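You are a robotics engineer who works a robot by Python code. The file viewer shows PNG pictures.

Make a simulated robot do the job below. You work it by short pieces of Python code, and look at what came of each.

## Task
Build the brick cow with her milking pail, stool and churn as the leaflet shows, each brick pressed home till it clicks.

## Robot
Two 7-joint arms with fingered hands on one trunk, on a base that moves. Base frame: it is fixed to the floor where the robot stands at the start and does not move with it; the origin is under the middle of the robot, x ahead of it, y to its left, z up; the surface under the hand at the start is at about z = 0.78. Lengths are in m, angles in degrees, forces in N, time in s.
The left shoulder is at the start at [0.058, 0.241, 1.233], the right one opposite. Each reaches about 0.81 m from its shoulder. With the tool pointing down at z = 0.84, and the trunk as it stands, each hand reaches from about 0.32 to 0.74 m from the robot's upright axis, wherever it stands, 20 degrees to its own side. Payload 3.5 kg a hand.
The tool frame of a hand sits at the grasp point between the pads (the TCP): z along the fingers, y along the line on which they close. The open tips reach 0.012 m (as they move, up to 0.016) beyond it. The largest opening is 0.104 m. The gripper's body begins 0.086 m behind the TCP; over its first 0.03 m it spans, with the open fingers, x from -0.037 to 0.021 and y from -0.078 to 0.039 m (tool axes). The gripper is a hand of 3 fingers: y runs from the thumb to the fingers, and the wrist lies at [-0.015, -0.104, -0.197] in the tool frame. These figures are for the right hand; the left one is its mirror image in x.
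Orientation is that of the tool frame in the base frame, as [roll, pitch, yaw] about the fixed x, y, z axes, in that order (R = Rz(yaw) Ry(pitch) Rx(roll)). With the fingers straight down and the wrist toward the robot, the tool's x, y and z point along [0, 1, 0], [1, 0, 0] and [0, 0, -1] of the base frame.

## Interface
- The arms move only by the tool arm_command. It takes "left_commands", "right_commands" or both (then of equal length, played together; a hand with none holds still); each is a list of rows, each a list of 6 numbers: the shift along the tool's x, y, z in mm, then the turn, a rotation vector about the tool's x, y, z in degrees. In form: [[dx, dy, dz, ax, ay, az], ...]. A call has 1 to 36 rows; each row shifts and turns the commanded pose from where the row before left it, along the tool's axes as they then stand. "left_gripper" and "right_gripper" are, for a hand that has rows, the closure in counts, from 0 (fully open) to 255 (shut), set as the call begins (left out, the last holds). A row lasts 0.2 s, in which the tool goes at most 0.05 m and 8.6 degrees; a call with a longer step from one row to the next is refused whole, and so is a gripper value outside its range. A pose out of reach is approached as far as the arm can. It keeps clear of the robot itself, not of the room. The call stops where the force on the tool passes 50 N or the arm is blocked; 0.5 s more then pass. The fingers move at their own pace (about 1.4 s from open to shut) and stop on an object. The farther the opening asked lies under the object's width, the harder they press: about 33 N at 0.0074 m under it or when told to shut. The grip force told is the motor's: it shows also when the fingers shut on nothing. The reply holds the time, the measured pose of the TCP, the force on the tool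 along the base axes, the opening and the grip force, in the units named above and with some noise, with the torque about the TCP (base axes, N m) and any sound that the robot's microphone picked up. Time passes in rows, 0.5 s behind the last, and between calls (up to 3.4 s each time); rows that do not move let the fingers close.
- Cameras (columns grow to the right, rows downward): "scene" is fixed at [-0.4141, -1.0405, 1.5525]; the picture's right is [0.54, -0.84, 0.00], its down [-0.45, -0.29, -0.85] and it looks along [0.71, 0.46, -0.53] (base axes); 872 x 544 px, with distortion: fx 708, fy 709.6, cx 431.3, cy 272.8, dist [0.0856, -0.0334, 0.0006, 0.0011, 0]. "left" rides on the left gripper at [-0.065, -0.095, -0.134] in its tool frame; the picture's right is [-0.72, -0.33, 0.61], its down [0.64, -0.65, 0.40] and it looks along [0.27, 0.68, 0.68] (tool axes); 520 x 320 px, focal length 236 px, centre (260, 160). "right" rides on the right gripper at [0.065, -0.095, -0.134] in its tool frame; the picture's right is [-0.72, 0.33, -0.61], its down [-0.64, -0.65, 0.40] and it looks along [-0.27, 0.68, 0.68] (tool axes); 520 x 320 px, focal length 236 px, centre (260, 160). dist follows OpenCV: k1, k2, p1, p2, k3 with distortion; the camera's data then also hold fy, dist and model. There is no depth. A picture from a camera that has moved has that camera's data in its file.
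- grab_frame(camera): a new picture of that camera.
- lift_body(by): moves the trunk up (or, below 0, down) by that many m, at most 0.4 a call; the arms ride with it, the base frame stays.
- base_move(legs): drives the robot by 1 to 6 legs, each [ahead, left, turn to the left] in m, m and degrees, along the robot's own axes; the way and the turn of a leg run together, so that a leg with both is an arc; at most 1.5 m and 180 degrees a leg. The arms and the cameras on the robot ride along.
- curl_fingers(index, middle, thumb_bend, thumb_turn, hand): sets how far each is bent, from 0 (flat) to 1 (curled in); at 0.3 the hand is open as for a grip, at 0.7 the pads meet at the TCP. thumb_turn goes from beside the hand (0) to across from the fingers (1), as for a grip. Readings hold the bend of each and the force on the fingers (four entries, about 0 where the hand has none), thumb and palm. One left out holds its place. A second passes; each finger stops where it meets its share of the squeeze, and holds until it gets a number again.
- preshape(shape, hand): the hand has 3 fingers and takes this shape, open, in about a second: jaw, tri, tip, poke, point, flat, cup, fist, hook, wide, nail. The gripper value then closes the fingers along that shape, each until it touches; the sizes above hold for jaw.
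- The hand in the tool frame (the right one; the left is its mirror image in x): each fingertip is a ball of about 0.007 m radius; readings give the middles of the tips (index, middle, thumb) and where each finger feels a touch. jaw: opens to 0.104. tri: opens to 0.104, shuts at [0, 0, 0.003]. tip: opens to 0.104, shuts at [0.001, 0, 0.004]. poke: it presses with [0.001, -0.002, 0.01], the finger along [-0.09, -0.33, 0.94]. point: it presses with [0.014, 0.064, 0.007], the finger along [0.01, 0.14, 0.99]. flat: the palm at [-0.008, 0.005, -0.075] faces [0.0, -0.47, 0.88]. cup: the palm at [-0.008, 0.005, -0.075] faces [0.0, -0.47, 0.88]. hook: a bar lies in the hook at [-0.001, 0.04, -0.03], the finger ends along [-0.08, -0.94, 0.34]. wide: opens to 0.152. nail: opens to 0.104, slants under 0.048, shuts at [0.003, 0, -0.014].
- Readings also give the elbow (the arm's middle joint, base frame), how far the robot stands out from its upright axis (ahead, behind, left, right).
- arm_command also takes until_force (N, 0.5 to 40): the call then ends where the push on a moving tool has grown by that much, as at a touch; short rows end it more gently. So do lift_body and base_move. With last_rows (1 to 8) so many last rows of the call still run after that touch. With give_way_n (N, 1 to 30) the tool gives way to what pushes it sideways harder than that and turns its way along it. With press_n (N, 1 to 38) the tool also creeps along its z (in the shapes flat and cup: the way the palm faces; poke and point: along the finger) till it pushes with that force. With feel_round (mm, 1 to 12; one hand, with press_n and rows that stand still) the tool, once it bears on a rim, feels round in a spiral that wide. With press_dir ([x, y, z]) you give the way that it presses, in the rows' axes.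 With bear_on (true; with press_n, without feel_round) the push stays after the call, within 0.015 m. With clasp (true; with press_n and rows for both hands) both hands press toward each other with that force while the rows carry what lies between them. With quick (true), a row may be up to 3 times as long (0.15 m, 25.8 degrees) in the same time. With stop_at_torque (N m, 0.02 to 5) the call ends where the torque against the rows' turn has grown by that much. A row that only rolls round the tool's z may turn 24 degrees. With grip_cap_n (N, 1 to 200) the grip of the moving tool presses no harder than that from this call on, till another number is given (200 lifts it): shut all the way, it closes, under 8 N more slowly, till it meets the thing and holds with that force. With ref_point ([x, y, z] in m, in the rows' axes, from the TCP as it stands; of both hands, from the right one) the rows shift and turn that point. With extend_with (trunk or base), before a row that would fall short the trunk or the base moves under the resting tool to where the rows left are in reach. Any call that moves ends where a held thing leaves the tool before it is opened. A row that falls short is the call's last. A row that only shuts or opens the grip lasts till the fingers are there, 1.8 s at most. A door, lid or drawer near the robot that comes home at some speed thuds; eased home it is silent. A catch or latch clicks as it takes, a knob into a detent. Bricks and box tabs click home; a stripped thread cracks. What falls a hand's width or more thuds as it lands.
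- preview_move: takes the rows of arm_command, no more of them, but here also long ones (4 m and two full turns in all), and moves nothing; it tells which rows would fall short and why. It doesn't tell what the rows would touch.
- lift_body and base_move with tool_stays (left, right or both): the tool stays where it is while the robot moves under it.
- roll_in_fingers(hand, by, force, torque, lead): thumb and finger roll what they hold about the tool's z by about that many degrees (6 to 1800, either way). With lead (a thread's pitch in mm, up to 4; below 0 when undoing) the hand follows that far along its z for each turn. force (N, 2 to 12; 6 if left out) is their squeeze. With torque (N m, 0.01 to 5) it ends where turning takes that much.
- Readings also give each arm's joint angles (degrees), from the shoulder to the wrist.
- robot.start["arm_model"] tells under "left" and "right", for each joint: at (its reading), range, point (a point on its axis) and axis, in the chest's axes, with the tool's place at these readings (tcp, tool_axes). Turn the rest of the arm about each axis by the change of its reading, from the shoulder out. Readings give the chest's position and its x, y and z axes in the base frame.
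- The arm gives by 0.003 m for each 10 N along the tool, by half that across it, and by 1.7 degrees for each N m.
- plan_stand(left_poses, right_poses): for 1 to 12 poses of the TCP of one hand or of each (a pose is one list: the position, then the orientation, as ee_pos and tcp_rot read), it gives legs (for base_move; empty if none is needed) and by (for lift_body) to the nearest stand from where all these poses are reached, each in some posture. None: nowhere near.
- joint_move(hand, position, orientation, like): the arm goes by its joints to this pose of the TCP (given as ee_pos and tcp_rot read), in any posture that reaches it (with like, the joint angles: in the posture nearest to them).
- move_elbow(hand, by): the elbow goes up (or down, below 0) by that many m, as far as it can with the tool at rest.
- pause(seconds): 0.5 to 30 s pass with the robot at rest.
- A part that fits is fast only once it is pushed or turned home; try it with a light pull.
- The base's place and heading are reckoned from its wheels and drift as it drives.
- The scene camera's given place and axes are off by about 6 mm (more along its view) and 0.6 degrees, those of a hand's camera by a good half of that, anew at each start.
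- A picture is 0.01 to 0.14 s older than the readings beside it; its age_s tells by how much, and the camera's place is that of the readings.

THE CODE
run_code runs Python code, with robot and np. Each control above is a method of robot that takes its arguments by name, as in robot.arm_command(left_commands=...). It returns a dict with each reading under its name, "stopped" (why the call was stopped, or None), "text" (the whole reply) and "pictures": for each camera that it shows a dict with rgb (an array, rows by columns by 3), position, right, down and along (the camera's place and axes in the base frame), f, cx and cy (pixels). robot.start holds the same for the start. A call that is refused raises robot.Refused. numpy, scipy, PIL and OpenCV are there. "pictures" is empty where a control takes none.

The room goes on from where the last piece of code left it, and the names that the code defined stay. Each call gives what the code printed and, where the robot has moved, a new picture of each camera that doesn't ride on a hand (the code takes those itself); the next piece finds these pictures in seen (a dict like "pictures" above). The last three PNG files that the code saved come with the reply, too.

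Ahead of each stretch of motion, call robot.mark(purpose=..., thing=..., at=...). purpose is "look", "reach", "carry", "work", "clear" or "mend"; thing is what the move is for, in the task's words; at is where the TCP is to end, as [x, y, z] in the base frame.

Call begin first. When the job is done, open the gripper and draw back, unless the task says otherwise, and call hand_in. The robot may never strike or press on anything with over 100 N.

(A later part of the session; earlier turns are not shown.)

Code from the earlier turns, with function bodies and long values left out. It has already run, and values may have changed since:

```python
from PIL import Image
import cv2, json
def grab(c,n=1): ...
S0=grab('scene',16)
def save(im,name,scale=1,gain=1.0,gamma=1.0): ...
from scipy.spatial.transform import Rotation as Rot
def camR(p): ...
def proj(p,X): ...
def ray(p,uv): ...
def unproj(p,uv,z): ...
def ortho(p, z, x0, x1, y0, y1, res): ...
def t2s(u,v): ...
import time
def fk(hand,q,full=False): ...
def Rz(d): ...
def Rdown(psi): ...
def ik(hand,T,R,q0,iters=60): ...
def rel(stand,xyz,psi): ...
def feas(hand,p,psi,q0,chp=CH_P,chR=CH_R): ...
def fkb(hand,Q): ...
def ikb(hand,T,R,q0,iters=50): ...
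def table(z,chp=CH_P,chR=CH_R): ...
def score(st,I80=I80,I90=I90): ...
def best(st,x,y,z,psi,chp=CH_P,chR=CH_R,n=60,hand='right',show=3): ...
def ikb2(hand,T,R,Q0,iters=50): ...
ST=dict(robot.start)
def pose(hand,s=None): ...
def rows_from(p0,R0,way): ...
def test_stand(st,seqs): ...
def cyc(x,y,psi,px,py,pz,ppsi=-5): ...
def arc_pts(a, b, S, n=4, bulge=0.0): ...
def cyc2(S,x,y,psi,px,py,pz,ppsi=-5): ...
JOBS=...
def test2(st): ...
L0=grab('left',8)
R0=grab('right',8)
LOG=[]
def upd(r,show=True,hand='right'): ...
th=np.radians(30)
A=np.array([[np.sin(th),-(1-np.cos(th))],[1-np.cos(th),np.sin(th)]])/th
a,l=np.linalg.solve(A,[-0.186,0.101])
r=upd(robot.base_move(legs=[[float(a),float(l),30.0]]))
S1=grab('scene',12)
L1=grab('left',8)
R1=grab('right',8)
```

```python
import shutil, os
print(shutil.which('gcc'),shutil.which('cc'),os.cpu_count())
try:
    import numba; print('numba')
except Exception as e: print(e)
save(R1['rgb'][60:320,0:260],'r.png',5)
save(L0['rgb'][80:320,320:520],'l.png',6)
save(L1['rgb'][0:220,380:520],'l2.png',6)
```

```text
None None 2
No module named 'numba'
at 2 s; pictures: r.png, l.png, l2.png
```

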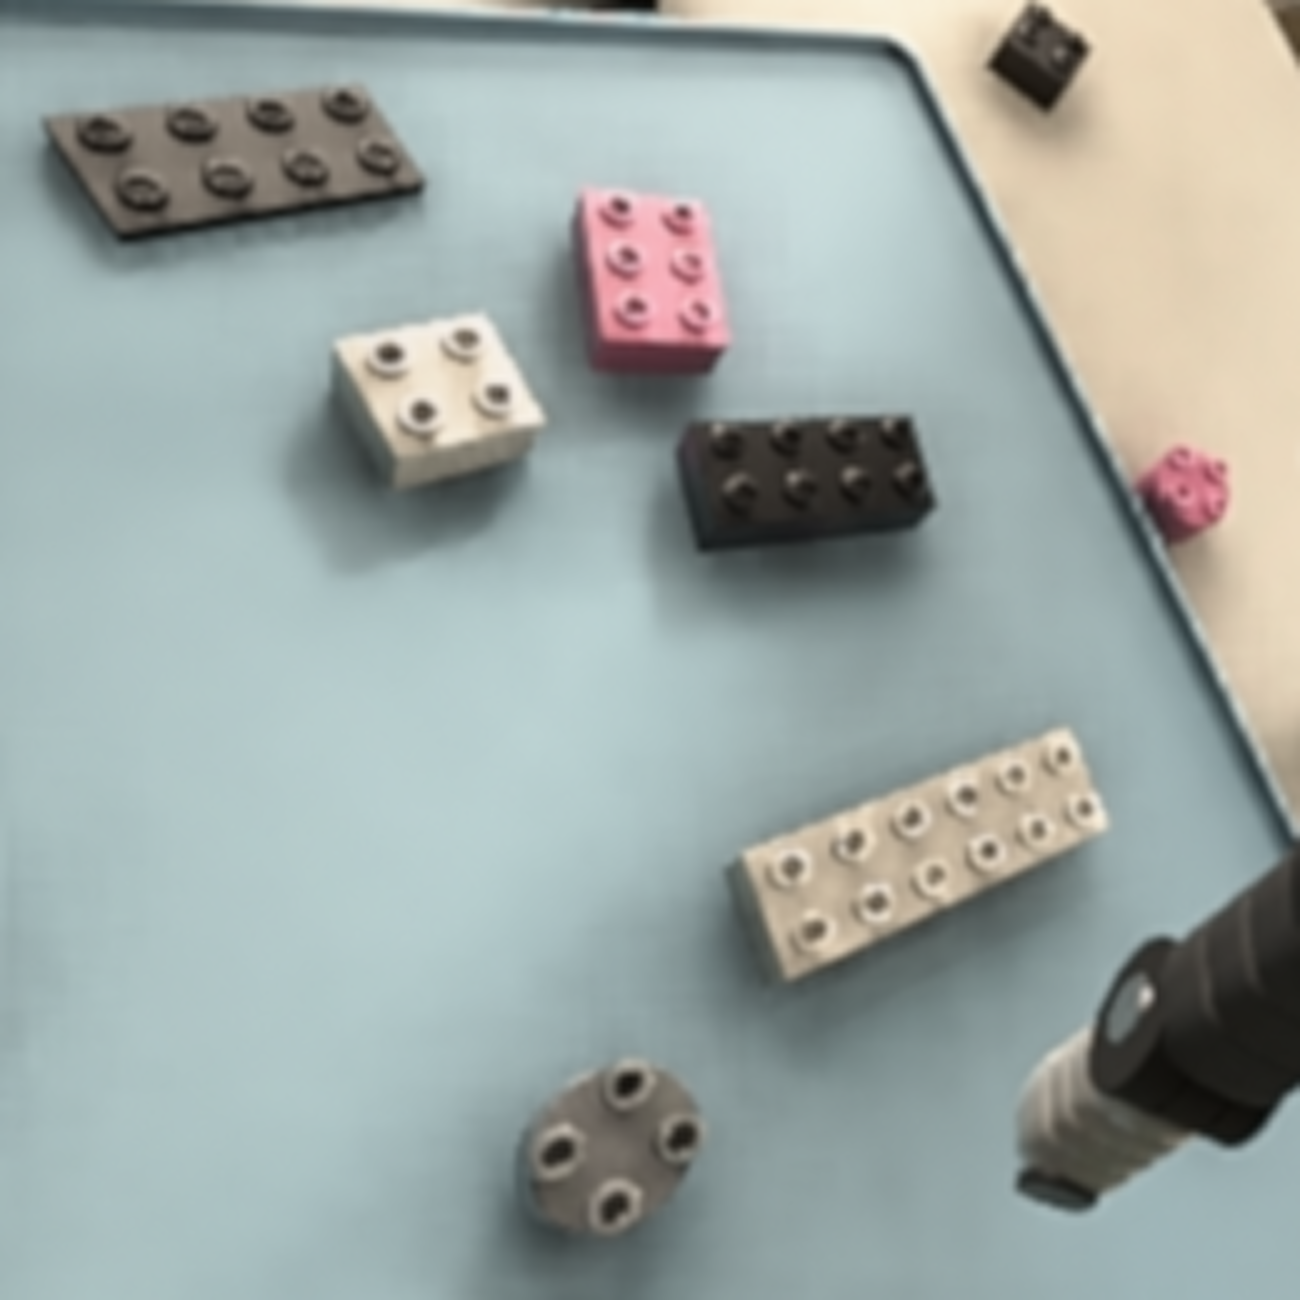

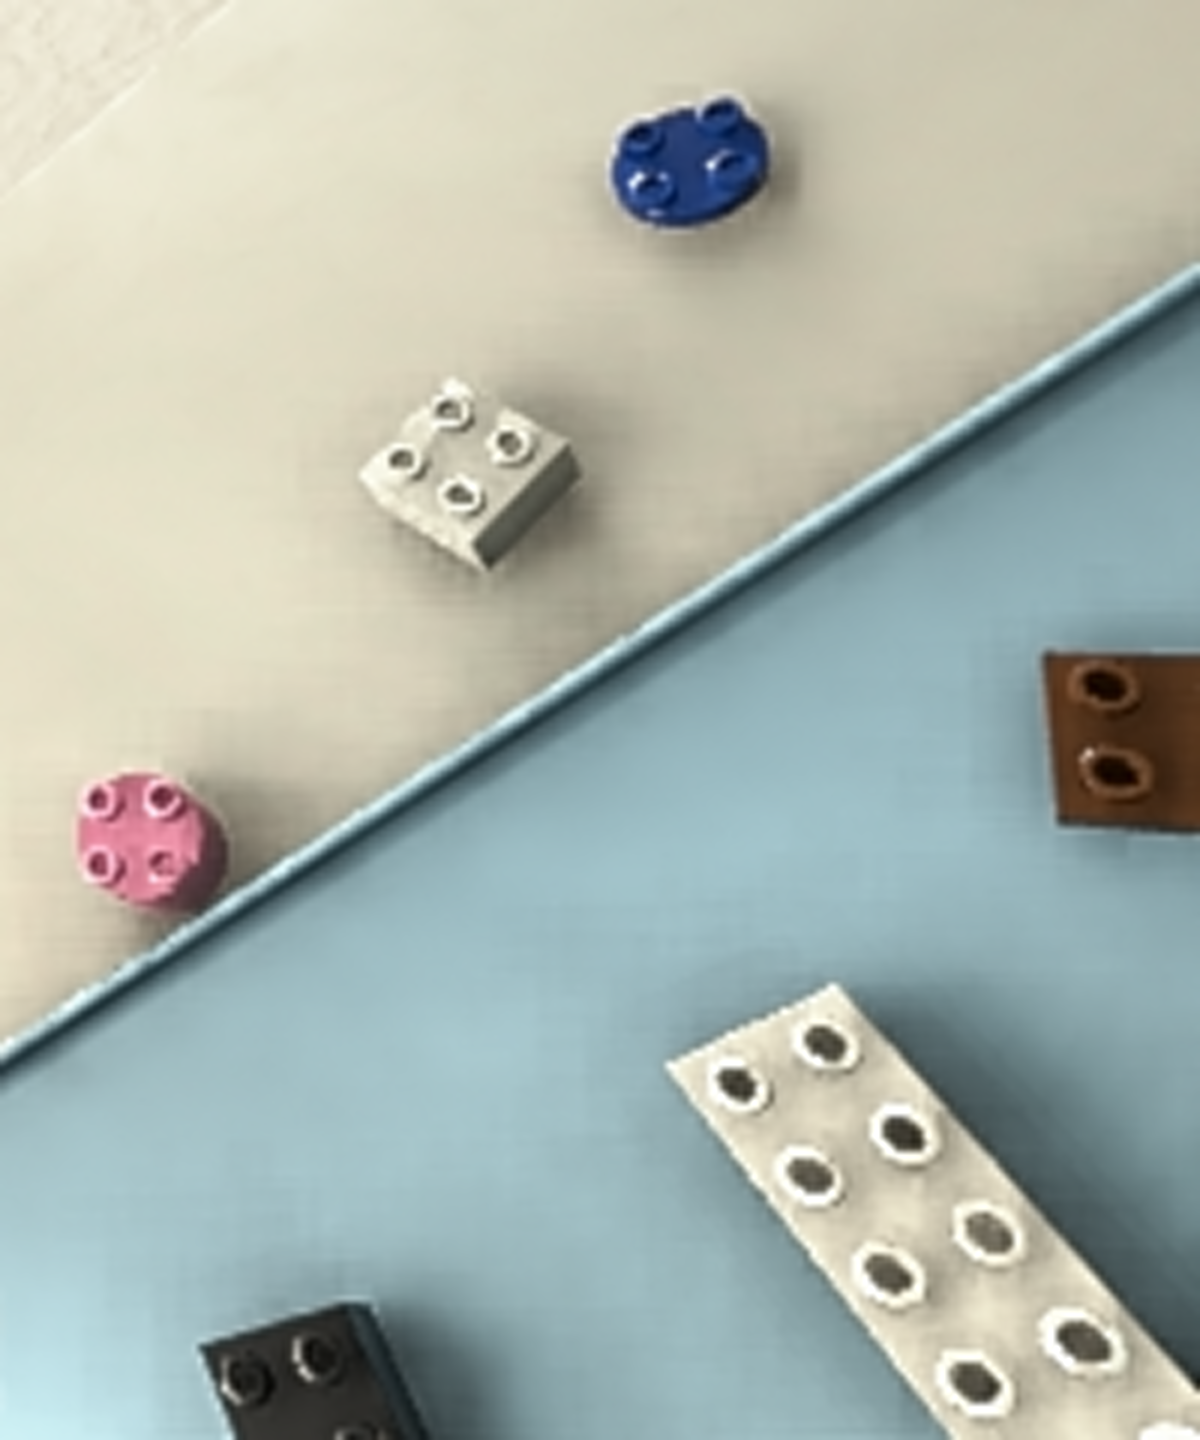

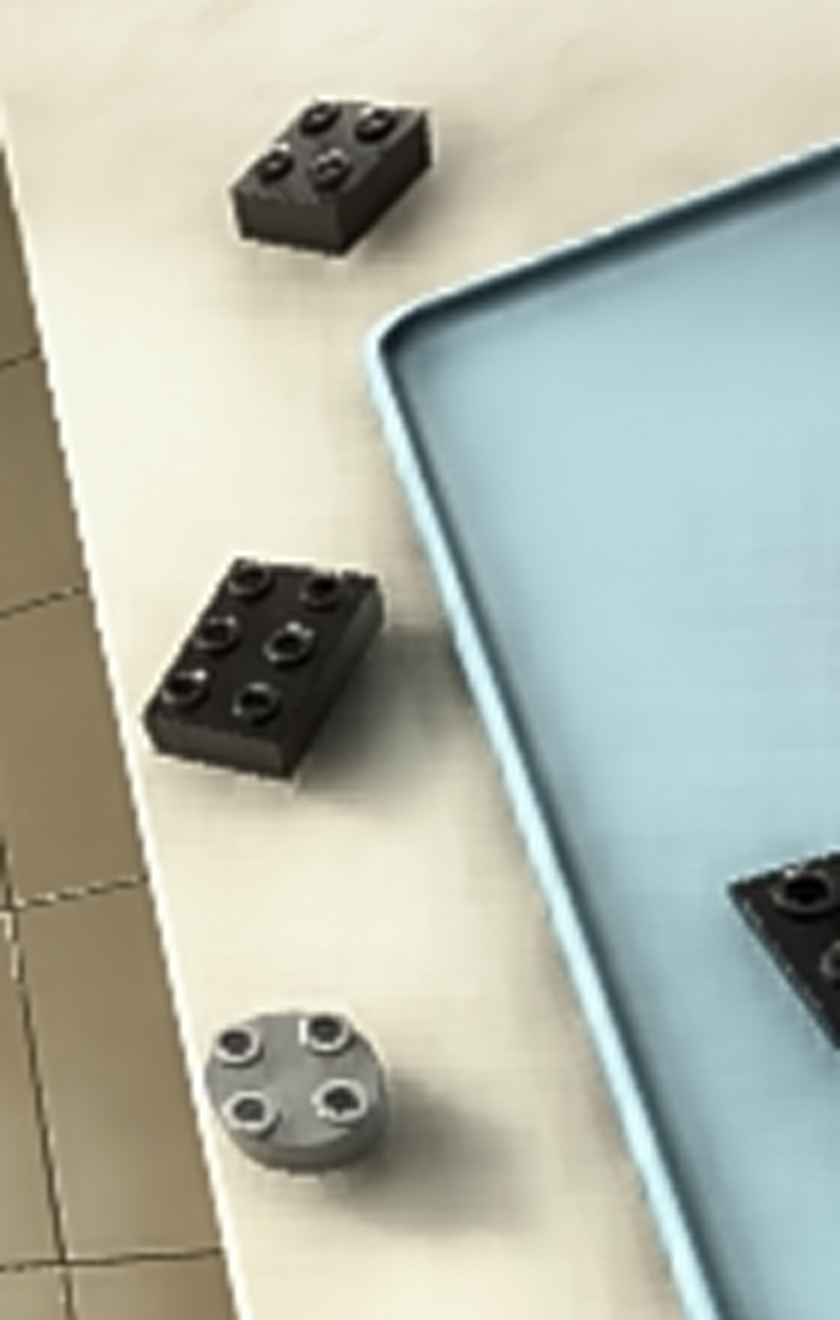

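```python
PITCH=0.016; GEO=dict(ro=0.0047,ri=0.003,hs=0.0045,gap=0.0001)
def part(nx,ny,h,rnd=False): return dict(nx=nx,ny=ny,h=h,rnd=rnd)
def studs_local(pt,top=True):
    xs=(np.arange(pt['nx'])-(pt['nx']-1)/2)*PITCH; ys=(np.arange(pt['ny'])-(pt['ny']-1)/2)*PITCH
    X,Y=np.meshgrid(xs,ys,indexing='ij')
    return np.c_[X.ravel(),Y.ravel(),np.full(X.size,pt['h']+(GEO['hs'] if top else 0))]
def corners_local(pt):
    a,b=pt['nx']*PITCH/2,pt['ny']*PITCH/2
    return np.array([[sx*a,sy*b,z] for z in (0,pt['h']) for sx,sy in((1,1),(1,-1),(-1,-1),(-1,1))])
def cast(pt,o,d,geo=None):
    g=geo or GEO
    N=len(d); h=pt['h']; a=pt['nx']*PITCH/2-g['gap']; b=pt['ny']*PITCH/2-g['gap']
    dx,dy,dz=d[:,0],d[:,1],np.minimum(d[:,2],-1e-4)
    B=np.zeros((N,22),np.float32); depth=np.full(N,np.inf)
    tt=(h-o[2])/dz; tb=(0-o[2])/dz
    px,py=o[0]+tt*dx,o[1]+tt*dy
    if pt['rnd']:
        top=px*px+py*py<a*a
        A=dx*dx+dy*dy+1e-12; Bq=o[0]*dx+o[1]*dy; Cq=o[0]**2+o[1]**2-a*a; D=Bq*Bq-A*Cq
        ts=(-Bq-np.sqrt(np.maximum(D,0)))/A; side=(D>0)&(ts>tt)&(ts<tb)&~top
        nx=(o[0]+ts*dx)/a; ny=(o[1]+ts*dy)/a
        B[:,3]=side; B[:,4]=side*nx; B[:,5]=side*ny; B[:,6]=side*(nx*nx-ny*ny); B[:,7]=side*nx*ny
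    else:
        top=(np.abs(px)<a)&(np.abs(py)<b)
        ix=1/np.where(np.abs(dx)<1e-9,1e-9,dx); iy=1/np.where(np.abs(dy)<1e-9,1e-9,dy)
        x1,x2=(-a-o[0])*ix,(a-o[0])*ix; y1,y2=(-b-o[1])*iy,(b-o[1])*iy
        tx,ty=np.minimum(x1,x2),np.minimum(y1,y2); ts=np.maximum(tx,ty); te=np.minimum(np.maximum(x1,x2),np.maximum(y1,y2))
        side=(ts<te)&(ts>tt)&(ts<tb)&~top
        B[:,3]=side&(tx>=ty); B[:,4]=side&(tx<ty)
        B[:,5]=B[:,3]*(o[1]+ts*dy)/b; B[:,6]=B[:,4]*(o[0]+ts*dx)/a
    B[:,8]=side*np.clip((o[2]+ts*dz)/h-0.5,-1,1)
    B[:,0]=top; B[:,1]=top*px/a; B[:,2]=top*py/b
    depth[top]=tt[top]; depth[side]=ts[side]
    t1=(h+g['hs']-o[2])/dz; tm=(t1+tt)/2
    cx=(np.clip(np.round((o[0]+tm*dx)/PITCH+(pt['nx']-1)/2),0,pt['nx']-1)-(pt['nx']-1)/2)*PITCH
    cy=(np.clip(np.round((o[1]+tm*dy)/PITCH+(pt['ny']-1)/2),0,pt['ny']-1)-(pt['ny']-1)/2)*PITCH
    ux,uy=o[0]+t1*dx-cx,o[1]+t1*dy-cy; r1=ux*ux+uy*uy; ro,ri=g['ro'],g['ri']
    A=dx*dx+dy*dy+1e-12; Bq=ux*dx+uy*dy; Lz=tt-t1
    D=Bq*Bq-A*(r1-ro*ro); s=(-Bq-np.sqrt(np.maximum(D,0)))/A
    outer=(r1>=ro*ro)&(D>0)&(s>0)&(s<Lz); ring=(r1<ro*ro)&(r1>=ri*ri); hole=r1<ri*ri
    s2=(-Bq+np.sqrt(np.maximum(Bq*Bq-A*(r1-ri*ri),0)))/A
    inner=hole&(s2<Lz); st=outer|ring|hole
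    B[st]=0
    B[:,9]=ring; B[:,10]=outer; B[:,11]=outer*(ux+s*dx)/ro; B[:,12]=outer*(uy+s*dy)/ro
    B[:,13]=inner; B[:,14]=inner*(ux+s2*dx)/ri; B[:,15]=inner*(uy+s2*dy)/ri; B[:,16]=hole&~inner
    B[:,17]=inner*np.clip(s2/Lz,0,1); B[:,18]=outer*np.clip(s/Lz,0,1)
    B[:,19]=ring*(np.sqrt(r1)-(ro+ri)/2)/(ro-ri)
    depth[st]=t1[st]
    B[:,20]=(top&~st)*np.exp(-np.maximum(np.sqrt((px-cx)**2+(py-cy)**2)-ro,0)/0.002)
    B[:,21]=np.isfinite(depth)
    return B,depth
def campix(p,roi,ss):
    u0,v0,u1,v1=roi
    us=u0+(np.arange((u1-u0)*ss)+0.5)/ss-0.5; vs=v0+(np.arange((v1-v0)*ss)+0.5)/ss-0.5
    U,V=np.meshgrid(us,vs)
    return ray(p,np.c_[U.ravel(),V.ravel()]),U.shape
def T_of(x):   # x,y,z,yaw(deg of local x),[rx,ry in deg]
    R=Rz(x[3])
    if len(x)>4: R=R@Rot.from_rotvec(np.radians([x[4],x[5],0])).as_matrix()
    return np.array(x[:3],float),R
def gb(a,s): 
    r=cv2.GaussianBlur(a,(0,0),s,borderType=cv2.BORDER_REPLICATE); return r
class View:
    def __init__(s,p,pt,x,blur=0.7,hp=2.5,ss=3,pad=5,mask=None,Tf=T_of,occ=None):
        s.p,s.pt,s.blur,s.hp,s.ss,s.Tf=p,pt,blur,hp,ss,Tf
        t,R=Tf(x); uv=proj(p,np.vstack([corners_local(pt),corners_local(pt)+[0,0,GEO['hs']]])@R.T+t)
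        H,W=p['rgb'].shape[:2]
        s.roi=(max(0,int(uv[:,0].min())-pad-3),max(0,int(uv[:,1].min())-pad-3),min(W,int(uv[:,0].max())+pad+4),min(H,int(uv[:,1].max())+pad+4))
        u0,v0,u1,v1=s.roi
        if u1-u0<8 or v1-v0<8: raise ValueError('out of view')
        s.d,s.shape=campix(p,s.roi,ss)
        s.im=np.ascontiguousarray(p['rgb'][v0:v1,u0:u1],np.float32)
        s.valid=np.ones(s.im.shape[:2],np.float32) if mask is None else (~mask[v0:v1,u0:u1]).astype(np.float32)
        s.pad=pad; s.extra=0; s.occ=occ; s.geo=None
        s.setmask(x)
    def setmask(s,x):
        sil=(s.render(x,raw=True)[:,:,21]>0.01).astype(np.uint8)
        s.w=cv2.dilate(sil,cv2.getStructuringElement(cv2.MORPH_ELLIPSE,(2*s.pad-3,)*2)).astype(np.float32)*s.valid
    def filt(s,a):
        if s.extra>0: a=gb(a,s.extra)
        v=s.valid[:,:,None]
        return a-gb(a*v,s.hp+s.extra)/(gb(s.valid,s.hp+s.extra)[:,:,None]+1e-4)
    def render(s,x,raw=False,coef=None):
        t,R=s.Tf(x)
        B,dep=cast(s.pt,R.T@(s.p['position']-t),s.d@R,s.geo)
        if coef is not None: B=B@coef.astype(np.float32)
        B=cv2.resize(B.reshape(s.shape+(-1,)),(s.shape[1]//s.ss,s.shape[0]//s.ss),interpolation=cv2.INTER_AREA)
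        return B if raw else s.filt(gb(B,s.blur))
    def lin(s,x,free,steps):
        m=s.w>0; y=s.filt(s.im)[m]; B=s.render(x)[m].astype(float); w=np.ones(len(y))
        for k in range(3):
            Bw=B*w[:,None]; Gi=np.linalg.inv(Bw.T@Bw+1e-3*np.eye(B.shape[1])); c=Gi@Bw.T@(y*w[:,None]); r=y-B@c
            rn=np.linalg.norm(r,axis=1); sc=1.5*np.median(rn)+1.0
            if k<2: w=1/np.sqrt(1+(rn/sc/1.5)**2)
        J=[]
        for i in free:
            e=np.zeros(len(x)); e[i]=steps[i]
            j=(s.render(x+e,coef=c)[m]-s.render(x-e,coef=c)[m])/(2*steps[i])*w[:,None]
            J.append((j-Bw@(Gi@(Bw.T@j))).ravel()/sc)
        s.q=1-((r*w[:,None])**2).sum()/((y*w[:,None])**2).sum(); s.c=c; s.cost=np.mean(np.log1p((rn/8)**2)); s.q2=1-(r**2).sum()/(y**2).sum()
        return (np.array(J).T if free else None),(r*w[:,None]).ravel()/sc
def fit(views,x,free=(0,1,3),sched=(2,2,1,1,0,0,0,0),prior=None):
    x=np.array(x,float); free=list(free); steps=np.array([3e-4,3e-4,3e-4,1,1,1])[:len(x)]
    if views[0].pt['nx']>4: steps[3:]=0.3
    x0=x.copy()
    for ex in sched:
        Hh=np.zeros((len(free),)*2); g=np.zeros(len(free))
        for v in views:
            v.extra=ex*v.blur/0.7*0.8; v.setmask(x); J,r=v.lin(x,free,steps); Hh+=J.T@J/10; g+=J.T@r/10
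        if prior is not None:
            W=1/np.array(prior,float)[free]**2; Hh+=np.diag(W); g+=W*(x0-x)[free]
        dx=np.linalg.solve(Hh+1e-9*np.eye(len(free)),g)*1.2
        lim=np.array([3e-3,3e-3,3e-3,8,4,4])[free]; dx/=max(1,np.abs(dx/lim).max())
        x[free]+=dx
    fit.sd=np.sqrt(np.diag(np.linalg.inv(Hh))); fit.H=Hh
    return x
def draw(img,p,pt,t,R,sc,off,col=(255,0,0)):
    def pl(Pn,closed=True):
        uv=(proj(p,Pn@R.T+t)-off+0.5)*sc-0.5
        cv2.polylines(img,[np.int32(np.round(uv*16))],closed,col,1,cv2.LINE_AA,4)
    an=np.linspace(0,2*np.pi,24,endpoint=False); ci=np.c_[np.cos(an),np.sin(an),0*an]
    for s in studs_local(pt): pl(s+ci*GEO['ro'])
    if pt['rnd']:
        pl(ci*PITCH+[0,0,pt['h']]); pl(ci*PITCH)
    else:
        c=corners_local(pt); pl(c[:4]); pl(c[4:])
        for i in range(4): pl(c[[i,i+4]],False)
def overlay(p,items,roi=None,sc=4,gamma=0.75):
    H,W=p['rgb'].shape[:2]; u0,v0,u1,v1=roi or (0,0,W,H)
    im=255*(np.clip(p['rgb'][v0:v1,u0:u1],0,255)/255.)**gamma
    im=np.ascontiguousarray(np.clip(cv2.resize(im.astype(np.float32),None,fx=sc,fy=sc,interpolation=cv2.INTER_CUBIC),0,255).astype(np.uint8))
    for it in items:
        t,R=T_of(it[1]) if not isinstance(it[1],tuple) else it[1]
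        if (t-p['position'])@p['along']>0.03: draw(im,p,it[0],t,R,sc,np.array([u0,v0]),*it[2:])
    return im
def show(ims,name):
    if not isinstance(ims,list): ims=[ims]
    Hh=max(i.shape[0] for i in ims)
    Image.fromarray(np.hstack([np.pad(i,((0,Hh-i.shape[0]),(0,4),(0,0))) for i in ims])).save(name)
PL=part(12,8,0.003)
x=np.array([0.212,-0.380,0.78,-95.0])
t0=time.time()
v=View(S1,PL,x,blur=0.6); x=fit([v],x,free=(0,1,3),sched=(2,2,1,1)); print(x,v.q,time.time()-t0)
x=np.r_[x,0,0]; x=fit([v],x,free=(0,1,2,3,4,5),sched=(1,0,0,0,0)); print(x,v.q,fit.sd)
xplS=x
show(overlay(S1,[(PL,x)],(215,335,380,445),8),'a.png')
```

```text
[  0.2116  -0.3796   0.78   -94.7827] 0.9156222630225431 2.664224624633789
[  0.2111  -0.3795   0.7804 -94.6879  -0.0967   0.2905] 0.8965824849113684 [0.0001 0.0001 0.0001 0.036  0.0457 0.0362]
at 2 s; pictures: a.png
```

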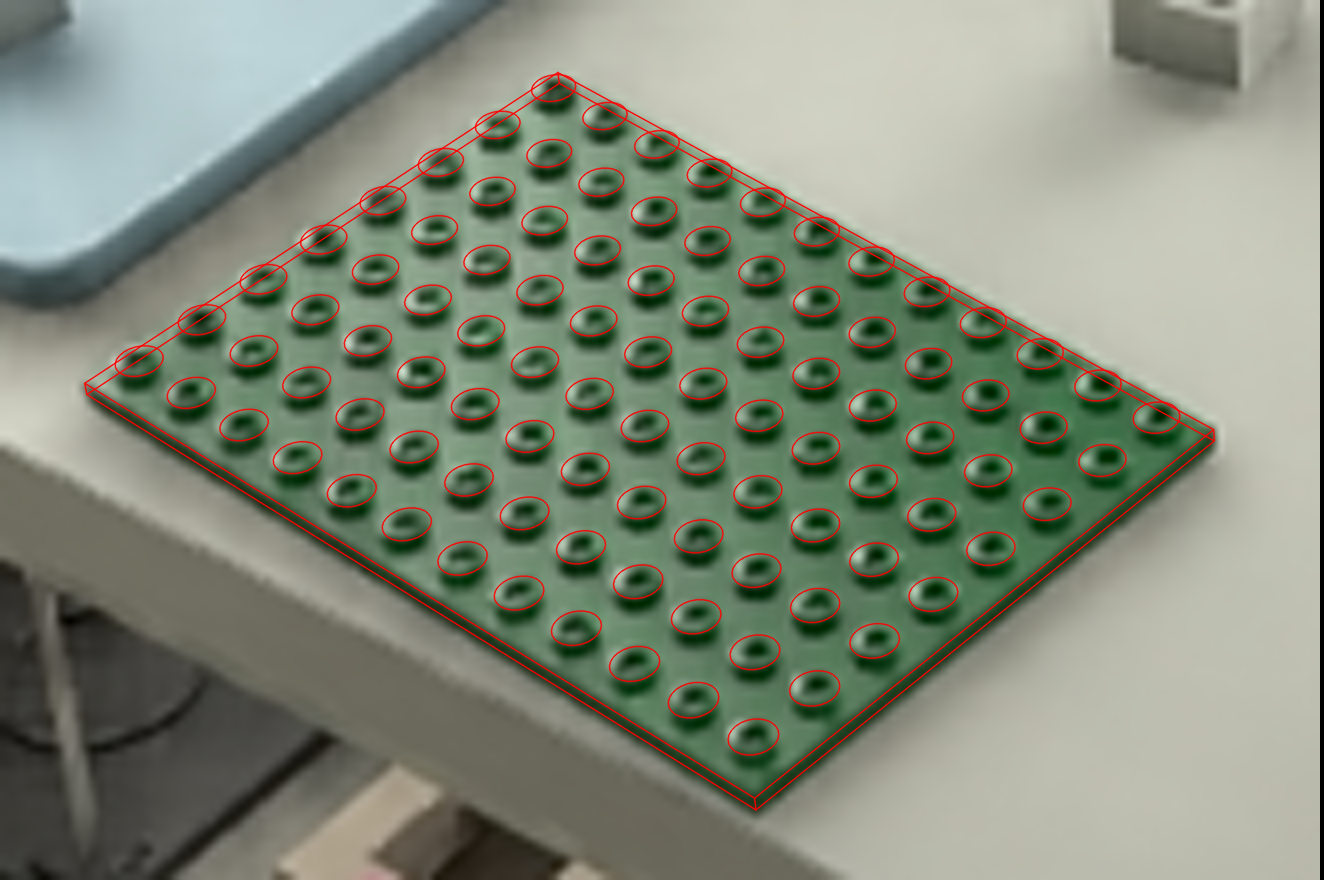

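```python
HB,HP=0.0192,0.0064
B22=part(2,2,HB); RB=part(2,2,HB,True); P22=part(2,2,HP)
PICK={'blkA':(B22,657,150,0),'blk3':(part(3,2,HB),380,236,0),'g3':(RB,181,311,0),'blkP':(part(4,2,HP),308,374,1),'pink3':(part(3,2,HB),490,318,1),'wLeft':(B22,430,381,1),
'blk4':(part(4,2,HB),613,339,1),'w6':(part(6,2,HB),746,408,1),'wP':(P22,136,470,1),'brR':(RB,256,524,1),'wHid':(B22,353,553,1),'g2':(RB,641,510,1),'wNear':(B22,682,637,1),
'g1':(RB,976,544,1),'brP':(P22,966,433,1),'pinkR':(RB,854,262,0),'wFar':(B22,1054,298,0),'blue':(part(2,2,HP,True),1225,334,0),'blkB':(B22,1322,503,0),'wRight':(B22,1304,647,0)}
PT={k:v[0] for k,v in PICK.items()}; XS={}
t0=time.time()
for k,(pt,u,v,tray) in PICK.items():
    z=0.78+0.003*tray
    c=unproj(S1,[[40+(u+.5)/4-.5,170+(v+.5)/4-.5]],z+pt['h']+0.001)[0]
    per=90 if pt['nx']==2 else 180
    bestq=None
    for yaw in np.arange(0,per,10):
        x=np.array([c[0],c[1],z,yaw]); V=View(S1,pt,x,blur=0.6,ss=2); V.extra=0.7; V.lin(x,[],None)
        if bestq is None or V.q2>bestq[0]: bestq=(V.q2,x)
    x=bestq[1]; V=View(S1,pt,x,blur=0.6); x=fit([V],x,sched=(1.5,1.5,1,1,0,0,0))
    XS[k]=x; print(k,x,round(V.q,2))
print(len(XS),time.time()-t0)
show(overlay(S1,[(PT[k],XS[k]) for k in XS],(50,190,390,360),5),'a.png')
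```

```text
blkA [ 0.5545  0.2054  0.78   46.2878] 0.73
blk3 [  0.4001   0.2501   0.78   145.2833] 0.74
g3 [0.2923 0.2691 0.78   0.1168] 0.83
blkP [0.2959 0.1764 0.783  8.6382] 0.93
pink3 [ 0.3694  0.125   0.783  74.9827] 0.82
wLeft [0.3116 0.1004 0.783  4.7867] 0.8
blk4 [  0.3893   0.0562   0.783  169.9283] 0.82
w6 [ 0.3782 -0.0517  0.783  -4.4019] 0.9
wP [ 0.1947  0.1678  0.783  19.9783] 0.67
brR [ 0.1851  0.0613  0.783  -1.0356] 0.83
wHid [ 0.1943  0.007   0.783  -0.8411] 0.85
g2 [ 0.2871 -0.0774  0.783  19.1337] 0.91
wNear [ 0.2274 -0.1682  0.783  74.1916] 0.81
g1 [ 0.3493 -0.2286  0.783  12.4697] 0.94
brP [ 0.4328 -0.143   0.783  48.7386] 0.95
pinkR [ 0.5176  0.0144  0.78   57.0642] 0.8
wFar [ 0.5471 -0.1015  0.78   10.7503] 0.91
blue [ 0.5818 -0.1889  0.78   58.3149] 0.93
blkB [ 0.4681 -0.3384  0.78   65.2269] 0.92
wRight [ 0.3713 -0.4012  0.78    9.9745] 0.79
20 6.987900018692017
at 2 s; pictures: a.png
```

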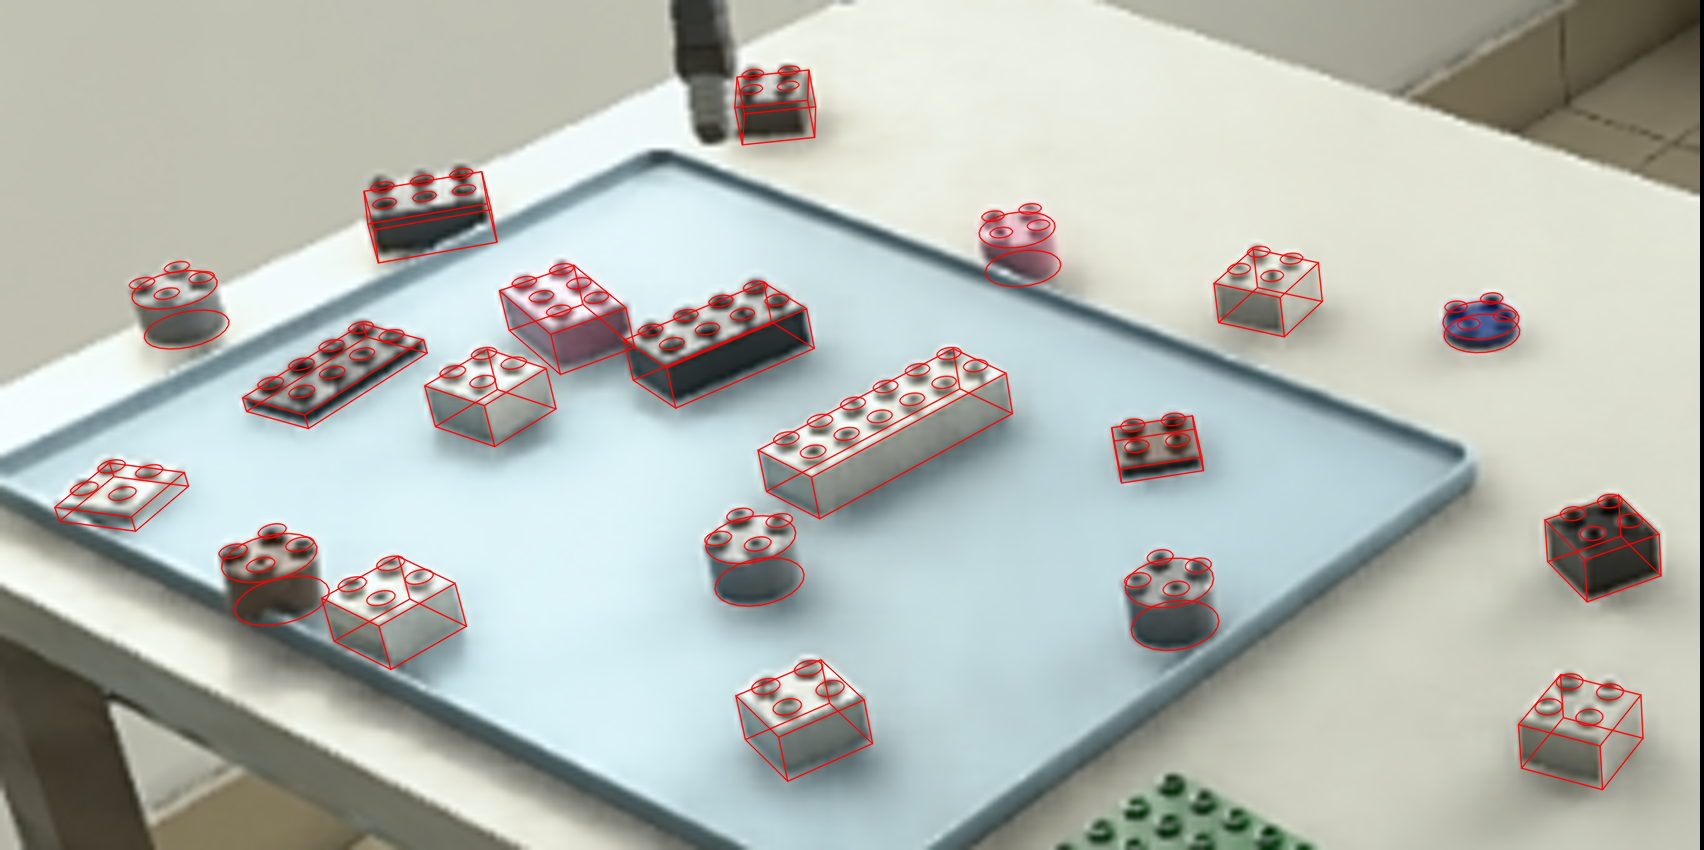

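```python
IM={'R0':R0,'R1':R1,'L0':L0,'L1':L1}
VIS={'R0':['wFar','blue','blkB','wRight'],'R1':['g3','blk3','blkA','blkP','pink3','wLeft','blk4','w6','g2','pinkR'],'L0':['blue','wFar','pinkR','w6','brP'],'L1':['blkA','blk3','g3']}
XH={}
for n,p in IM.items():
    for k in VIS[n]:
        x=XS[k].copy(); bl=0.9 if n[0]=='R' else 0.6
        V=View(p,PT[k],x,blur=bl,pad=9); x=fit([V],x,sched=(3,3,2,2,1,1))
        V=View(p,PT[k],x,blur=bl); x=fit([V],x,sched=(0.5,0,0,0))
        XH[n,k]=x; print(n,k,((x-XS[k])*[1000,1000,1000,1]).round(1),round(V.q,2))
show([overlay(R1,[(PT[k],XH['R1',k]) for k in VIS['R1']],(0,0,260,320),4),overlay(R0,[(PT[k],XH['R0',k]) for k in VIS['R0']]+[(PL,xplS)],(0,0,200,320),4)],'a.png')
```

```text
R0 wFar [ 4.1 -0.2  0.   3.3] 0.52
R0 blue [ 9.2  1.6  0.  -1.2] 0.84
R0 blkB [3.9 1.9 0.  1.1] 0.58
R0 wRight [-0.2  0.7  0.   0.1] 0.41
R1 g3 [ 2.4  1.6  0.  -2.9] 0.35
R1 blk3 [8.1 1.1 0.  4.9] 0.3
R1 blkA [ 8.3 -3.3  0.  -6. ] 0.75
R1 blkP [ 2.4 -0.   0.   1.1] 0.26
R1 pink3 [-0.6 -2.6  0.   2.2] 0.45
R1 wLeft [-0.1 -1.4  0.  -1.8] 0.15
R1 blk4 [ 7.3 -5.2  0.   0.3] 0.61
R1 w6 [ 1.5 -2.7  0.  -1.4] 0.23
R1 g2 [ 1.8 -3.2  0.   1.5] 0.14
R1 pinkR [ 5.6 -2.2  0.  -4.1] 0.37
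L0 blue [ 2.6  0.5  0.  -0.4] 0.84
L0 wFar [4.2 1.7 0.  0.6] 0.88
L0 pinkR [ 3.8  2.2  0.  -0.7] 0.85
L0 w6 [-1.4 -3.6  0.   0.3] 0.9
L0 brP [-0.5 -3.3  0.  -0.1] 0.94
L1 blkA [ 2.7 -4.5  0.  -6. ] 0.34
L1 blk3 [ 3.9 -0.8  0.  -0.7] 0.49
L1 g3 [-1.3 -0.1  0.   1.7] 0.13
at 2 s; pictures: a.png
```

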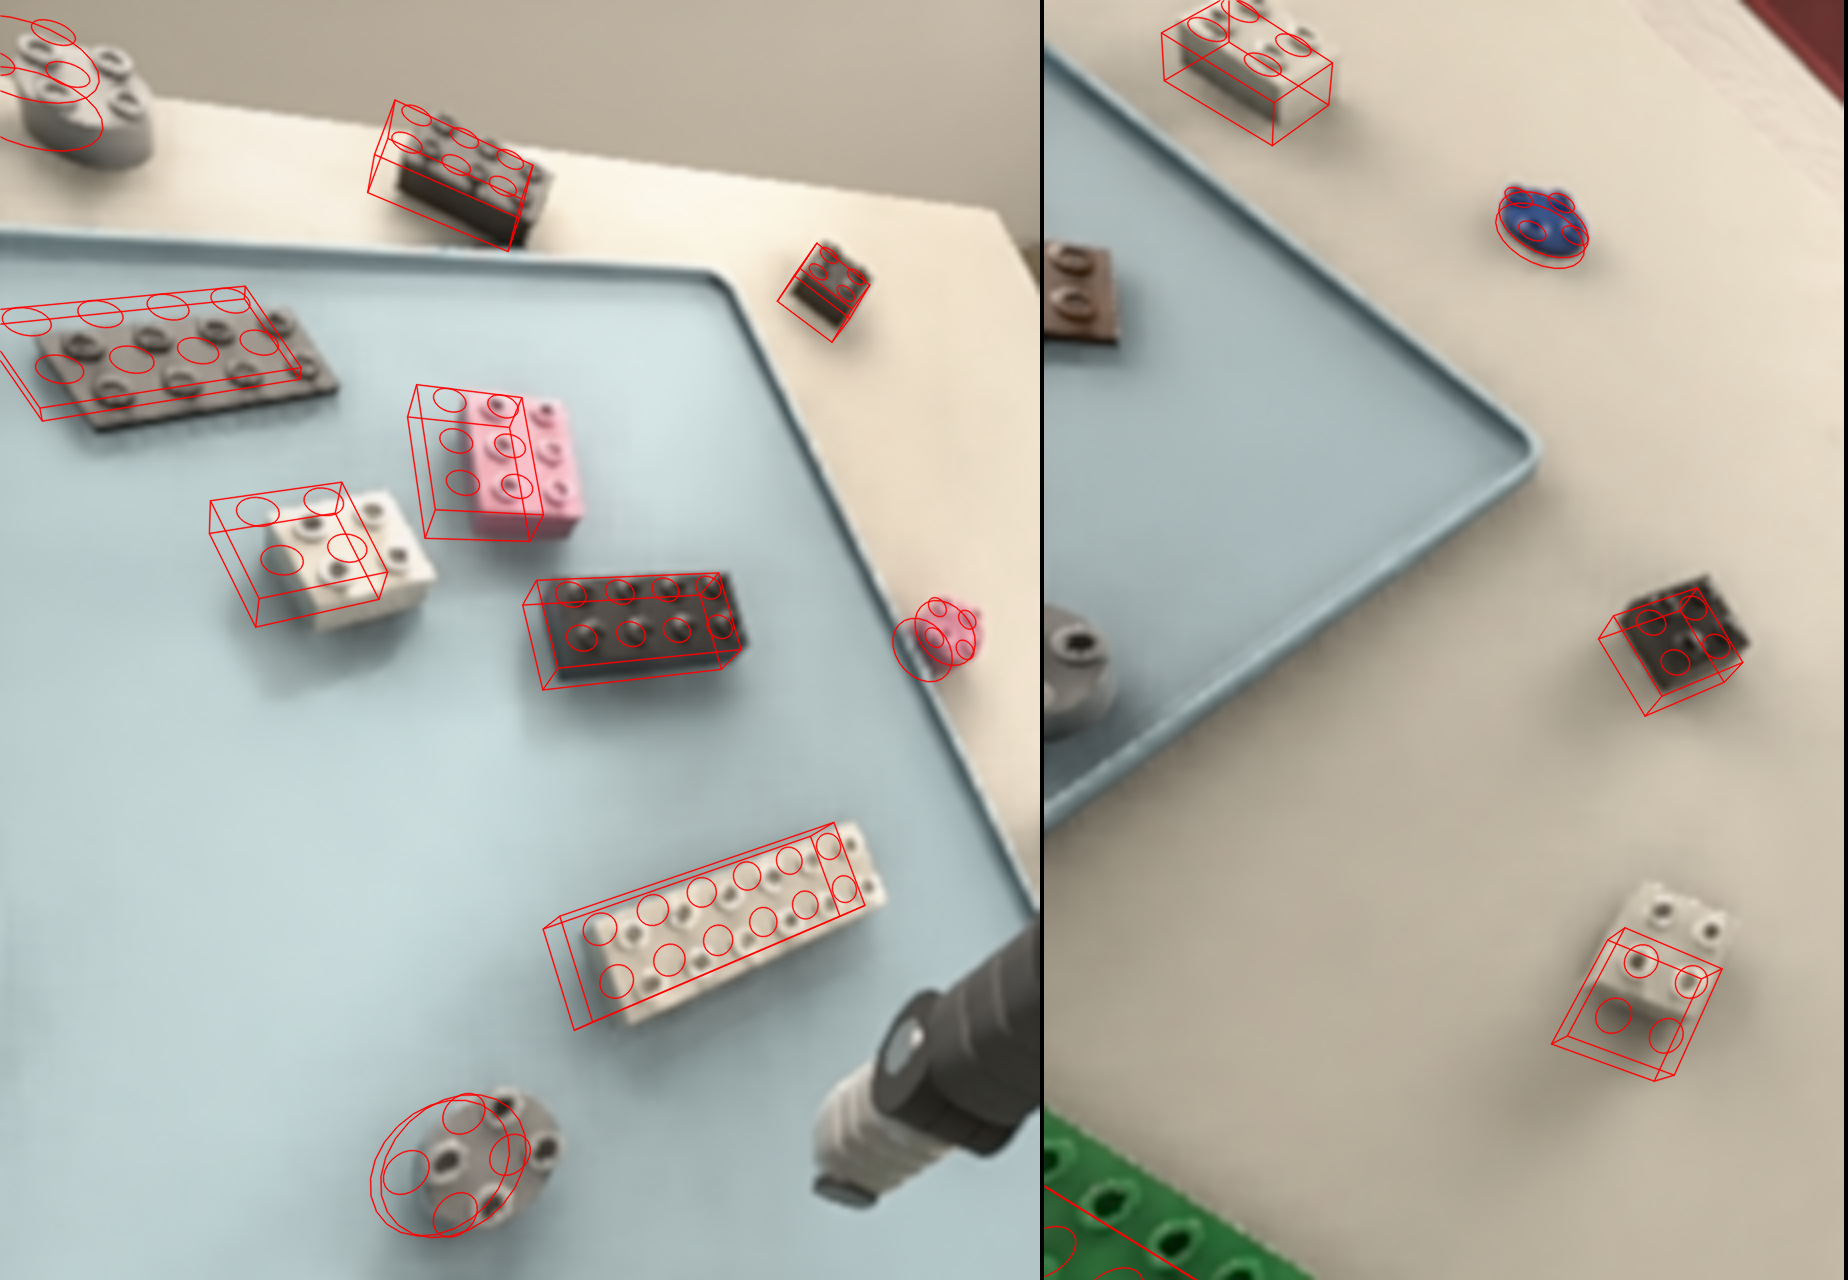

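```python
def search(p,pt,x,blur,rad=20,mask=None):
    V=View(p,pt,x,blur=blur,ss=2,pad=5); V.extra=0.5
    B=V.render(x); m=V.w>0; Bm=B[m]
    U,S_,_=np.linalg.svd(Bm,full_matrices=False); U=U[:,S_>0.08*S_[0]]
    im=p['rgb'].astype(np.float32); im=gb(im,0.5); im=im-gb(im,3.0)
    if mask is not None: im=im*(~mask)[:,:,None]
    u0,v0,u1,v1=V.roi
    big=cv2.copyMakeBorder(im,rad,rad,rad,rad,cv2.BORDER_CONSTANT,value=0)[v0:v1+2*rad,u0:u1+2*rad]
    E=0
    for j in range(U.shape[1]):
        T=np.zeros(m.shape,np.float32); T[m]=U[:,j]
        for c in range(3): E=E+cv2.matchTemplate(np.ascontiguousarray(big[:,:,c]),T,cv2.TM_CCORR)**2
    tot=cv2.matchTemplate(np.ascontiguousarray((big**2).sum(2)),m.astype(np.float32),cv2.TM_CCORR)
    sc=E/(tot+0.3*tot.max())
    iv,iu=np.unravel_index(sc.argmax(),sc.shape)
    c=np.array(x[:3])+[0,0,pt['h']]; uv=proj(p,c)[0]+[iu-rad,iv-rad]
    c2=unproj(p,[uv],c[2])[0]; y=np.array(x,float); y[:2]=c2[:2]
    return y,sc.max()
def locate(p,pt,x,blur=0.9,rad=20,mask=None,free=(0,1,3)):
    y,s=search(p,pt,x,blur,rad,mask)
    y,s=search(p,pt,y,blur,4,mask)
    V=View(p,pt,y,blur=blur,pad=6,mask=mask); y=fit([V],y,free=free,sched=(1,1,0.5,0,0,0))
    return y,V
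for n,p in IM.items():
    for k in VIS[n]:
        x,V=locate(p,PT[k],XS[k],0.9 if n[0]=='R' else 0.6)
        XH[n,k]=x; print(n,k,((x-XS[k])*[1000,1000,1000,1]).round(1),round(V.q,2))
show([overlay(R1,[(PT[k],XH['R1',k]) for k in VIS['R1']],(0,0,260,320),4),overlay(R0,[(PT[k],XH['R0',k]) for k in VIS['R0']]+[(PL,xplS)],(0,0,200,320),4)],'a.png')
```

```text
R0 wFar [12.   3.2  0.   0.9] 0.9
R0 blue [10.8  2.8  0.  -0.2] 0.92
R0 blkB [11.1  2.4  0.   2.8] 0.85
R0 wRight [15.1  4.4  0.   0.7] 0.89
R1 g3 [14.1 -5.3  0.  -1.2] 0.89
R1 blk3 [16.3 -0.2  0.  -0.8] 0.78
R1 blkA [14.   1.9  0.  -4. ] 0.9
R1 blkP [11.7 -7.6  0.   0.2] 0.89
R1 pink3 [12.7 -5.6  0.   1.2] 0.93
R1 wLeft [11.3 -6.4  0.   0.3] 0.93
R1 blk4 [11.3 -5.4  0.   0. ] 0.83
R1 w6 [ 9.8 -7.   0.   0.5] 0.91
R1 g2 [ 9.8 -6.5  0.  -1. ] 0.9
R1 pinkR [19.5 -0.9  0.   1.7] 0.68
L0 blue [ 2.6  0.5  0.  -0.1] 0.85
L0 wFar [4.2 1.7 0.  0.5] 0.88
L0 pinkR [ 3.9  2.2  0.  -0.4] 0.86
L0 w6 [-1.4 -3.6  0.   0.3] 0.91
L0 brP [-0.6 -3.3  0.  -0.2] 0.94
L1 blkA [11.2 -7.8  0.  -6.2] 0.89
L1 blk3 [10.8 -5.8  0.  -1.3] 0.87
L1 g3 [ 7.1 -9.   0.  -1.8] 0.85
at 2 s; pictures: a.png
```

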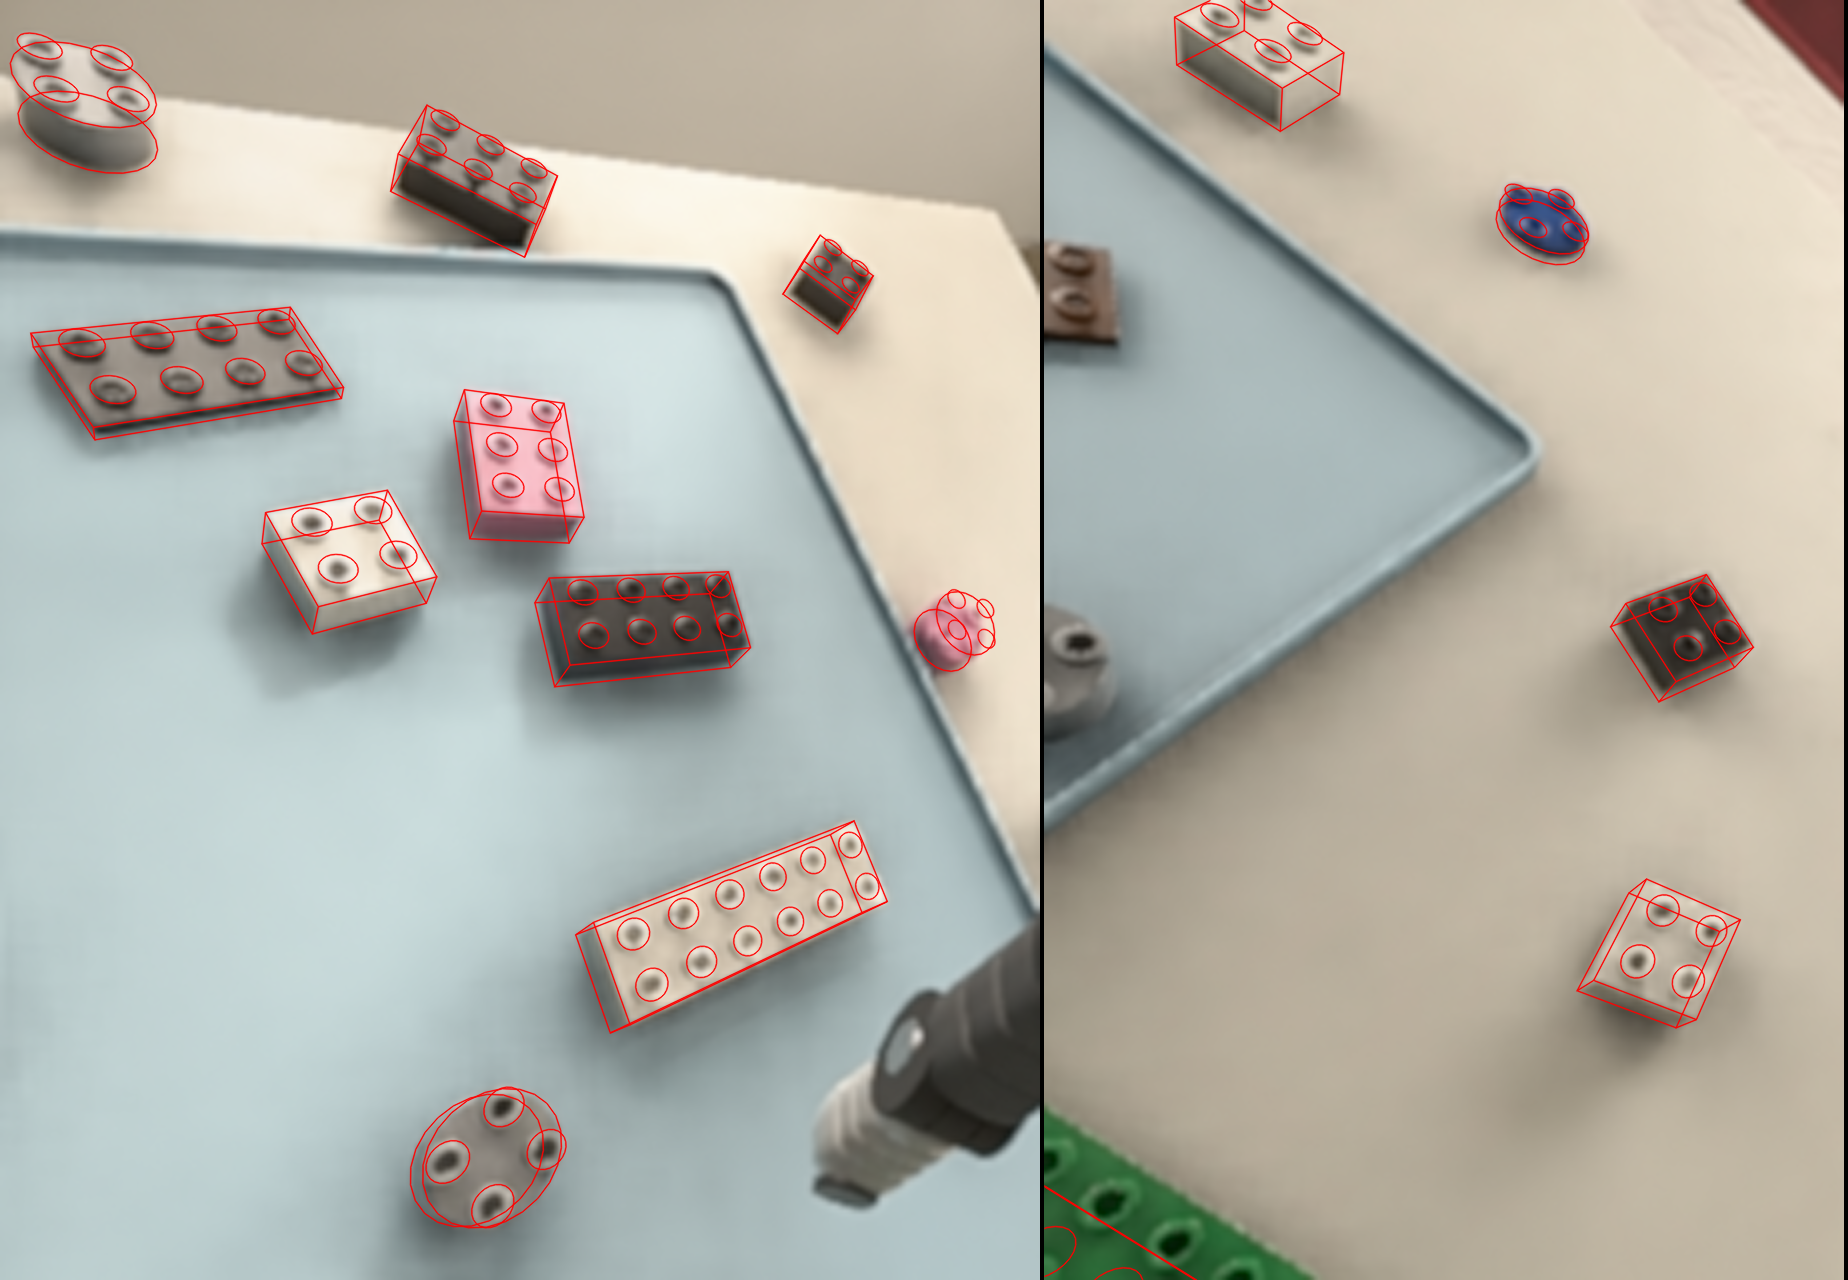

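```python
# linear-light test
def linz(p,g=2.0):
    q=dict(p); q['rgb']=(255*(np.clip(p['rgb'],0,255)/255.)**g).astype(np.float32); return q
for g in (1,1.6,2.2):
  for bl in (0.6,0.8,1.0):
    qs=[]
    for k in ['blkP','pink3','wLeft','blk4','w6','g2']:
        V=View(linz(R1,g),PT[k],XH['R1',k],blur=bl); x=fit([V],XH['R1',k],free=(0,1,2,3),sched=(0,0,0)); qs.append((round(V.q2,2),round(x[2]*1000,1)))
    print(g,bl,[(float(a),float(b)) for a,b in qs])
```

```text
1 0.6 [(0.79, 783.0), (0.86, 782.8), (0.87, 783.0), (0.7, 783.1), (0.85, 783.4), (0.81, 782.9)]
1 0.8 [(0.81, 782.9), (0.88, 783.1), (0.88, 783.0), (0.74, 783.1), (0.85, 783.2), (0.83, 782.0)]
1 1.0 [(0.81, 783.1), (0.88, 783.1), (0.87, 783.1), (0.76, 783.2), (0.84, 783.1), (0.83, 782.1)]
1.6 0.6 [(0.72, 782.8), (0.88, 783.0), (0.89, 782.9), (0.72, 783.0), (0.85, 783.4), (0.78, 782.4)]
1.6 0.8 [(0.75, 782.9), (0.89, 783.1), (0.89, 782.6), (0.75, 782.9), (0.85, 782.9), (0.8, 782.4)]
1.6 1.0 [(0.75, 783.1), (0.89, 783.1), (0.88, 782.7), (0.75, 783.1), (0.83, 782.9), (0.79, 782.0)]
2.2 0.6 [(0.65, 782.8), (0.88, 783.1), (0.89, 782.7), (0.75, 783.1), (0.84, 783.2), (0.76, 782.6)]
2.2 0.8 [(0.67, 782.9), (0.89, 783.2), (0.9, 782.5), (0.76, 783.0), (0.84, 783.0), (0.77, 782.6)]
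2.2 1.0 [(0.68, 783.5), (0.88, 783.2), (0.89, 782.5), (0.75, 783.0), (0.82, 783.0), (0.74, 781.8)]
at 2 s; pictures: none, as the robot has not moved
```

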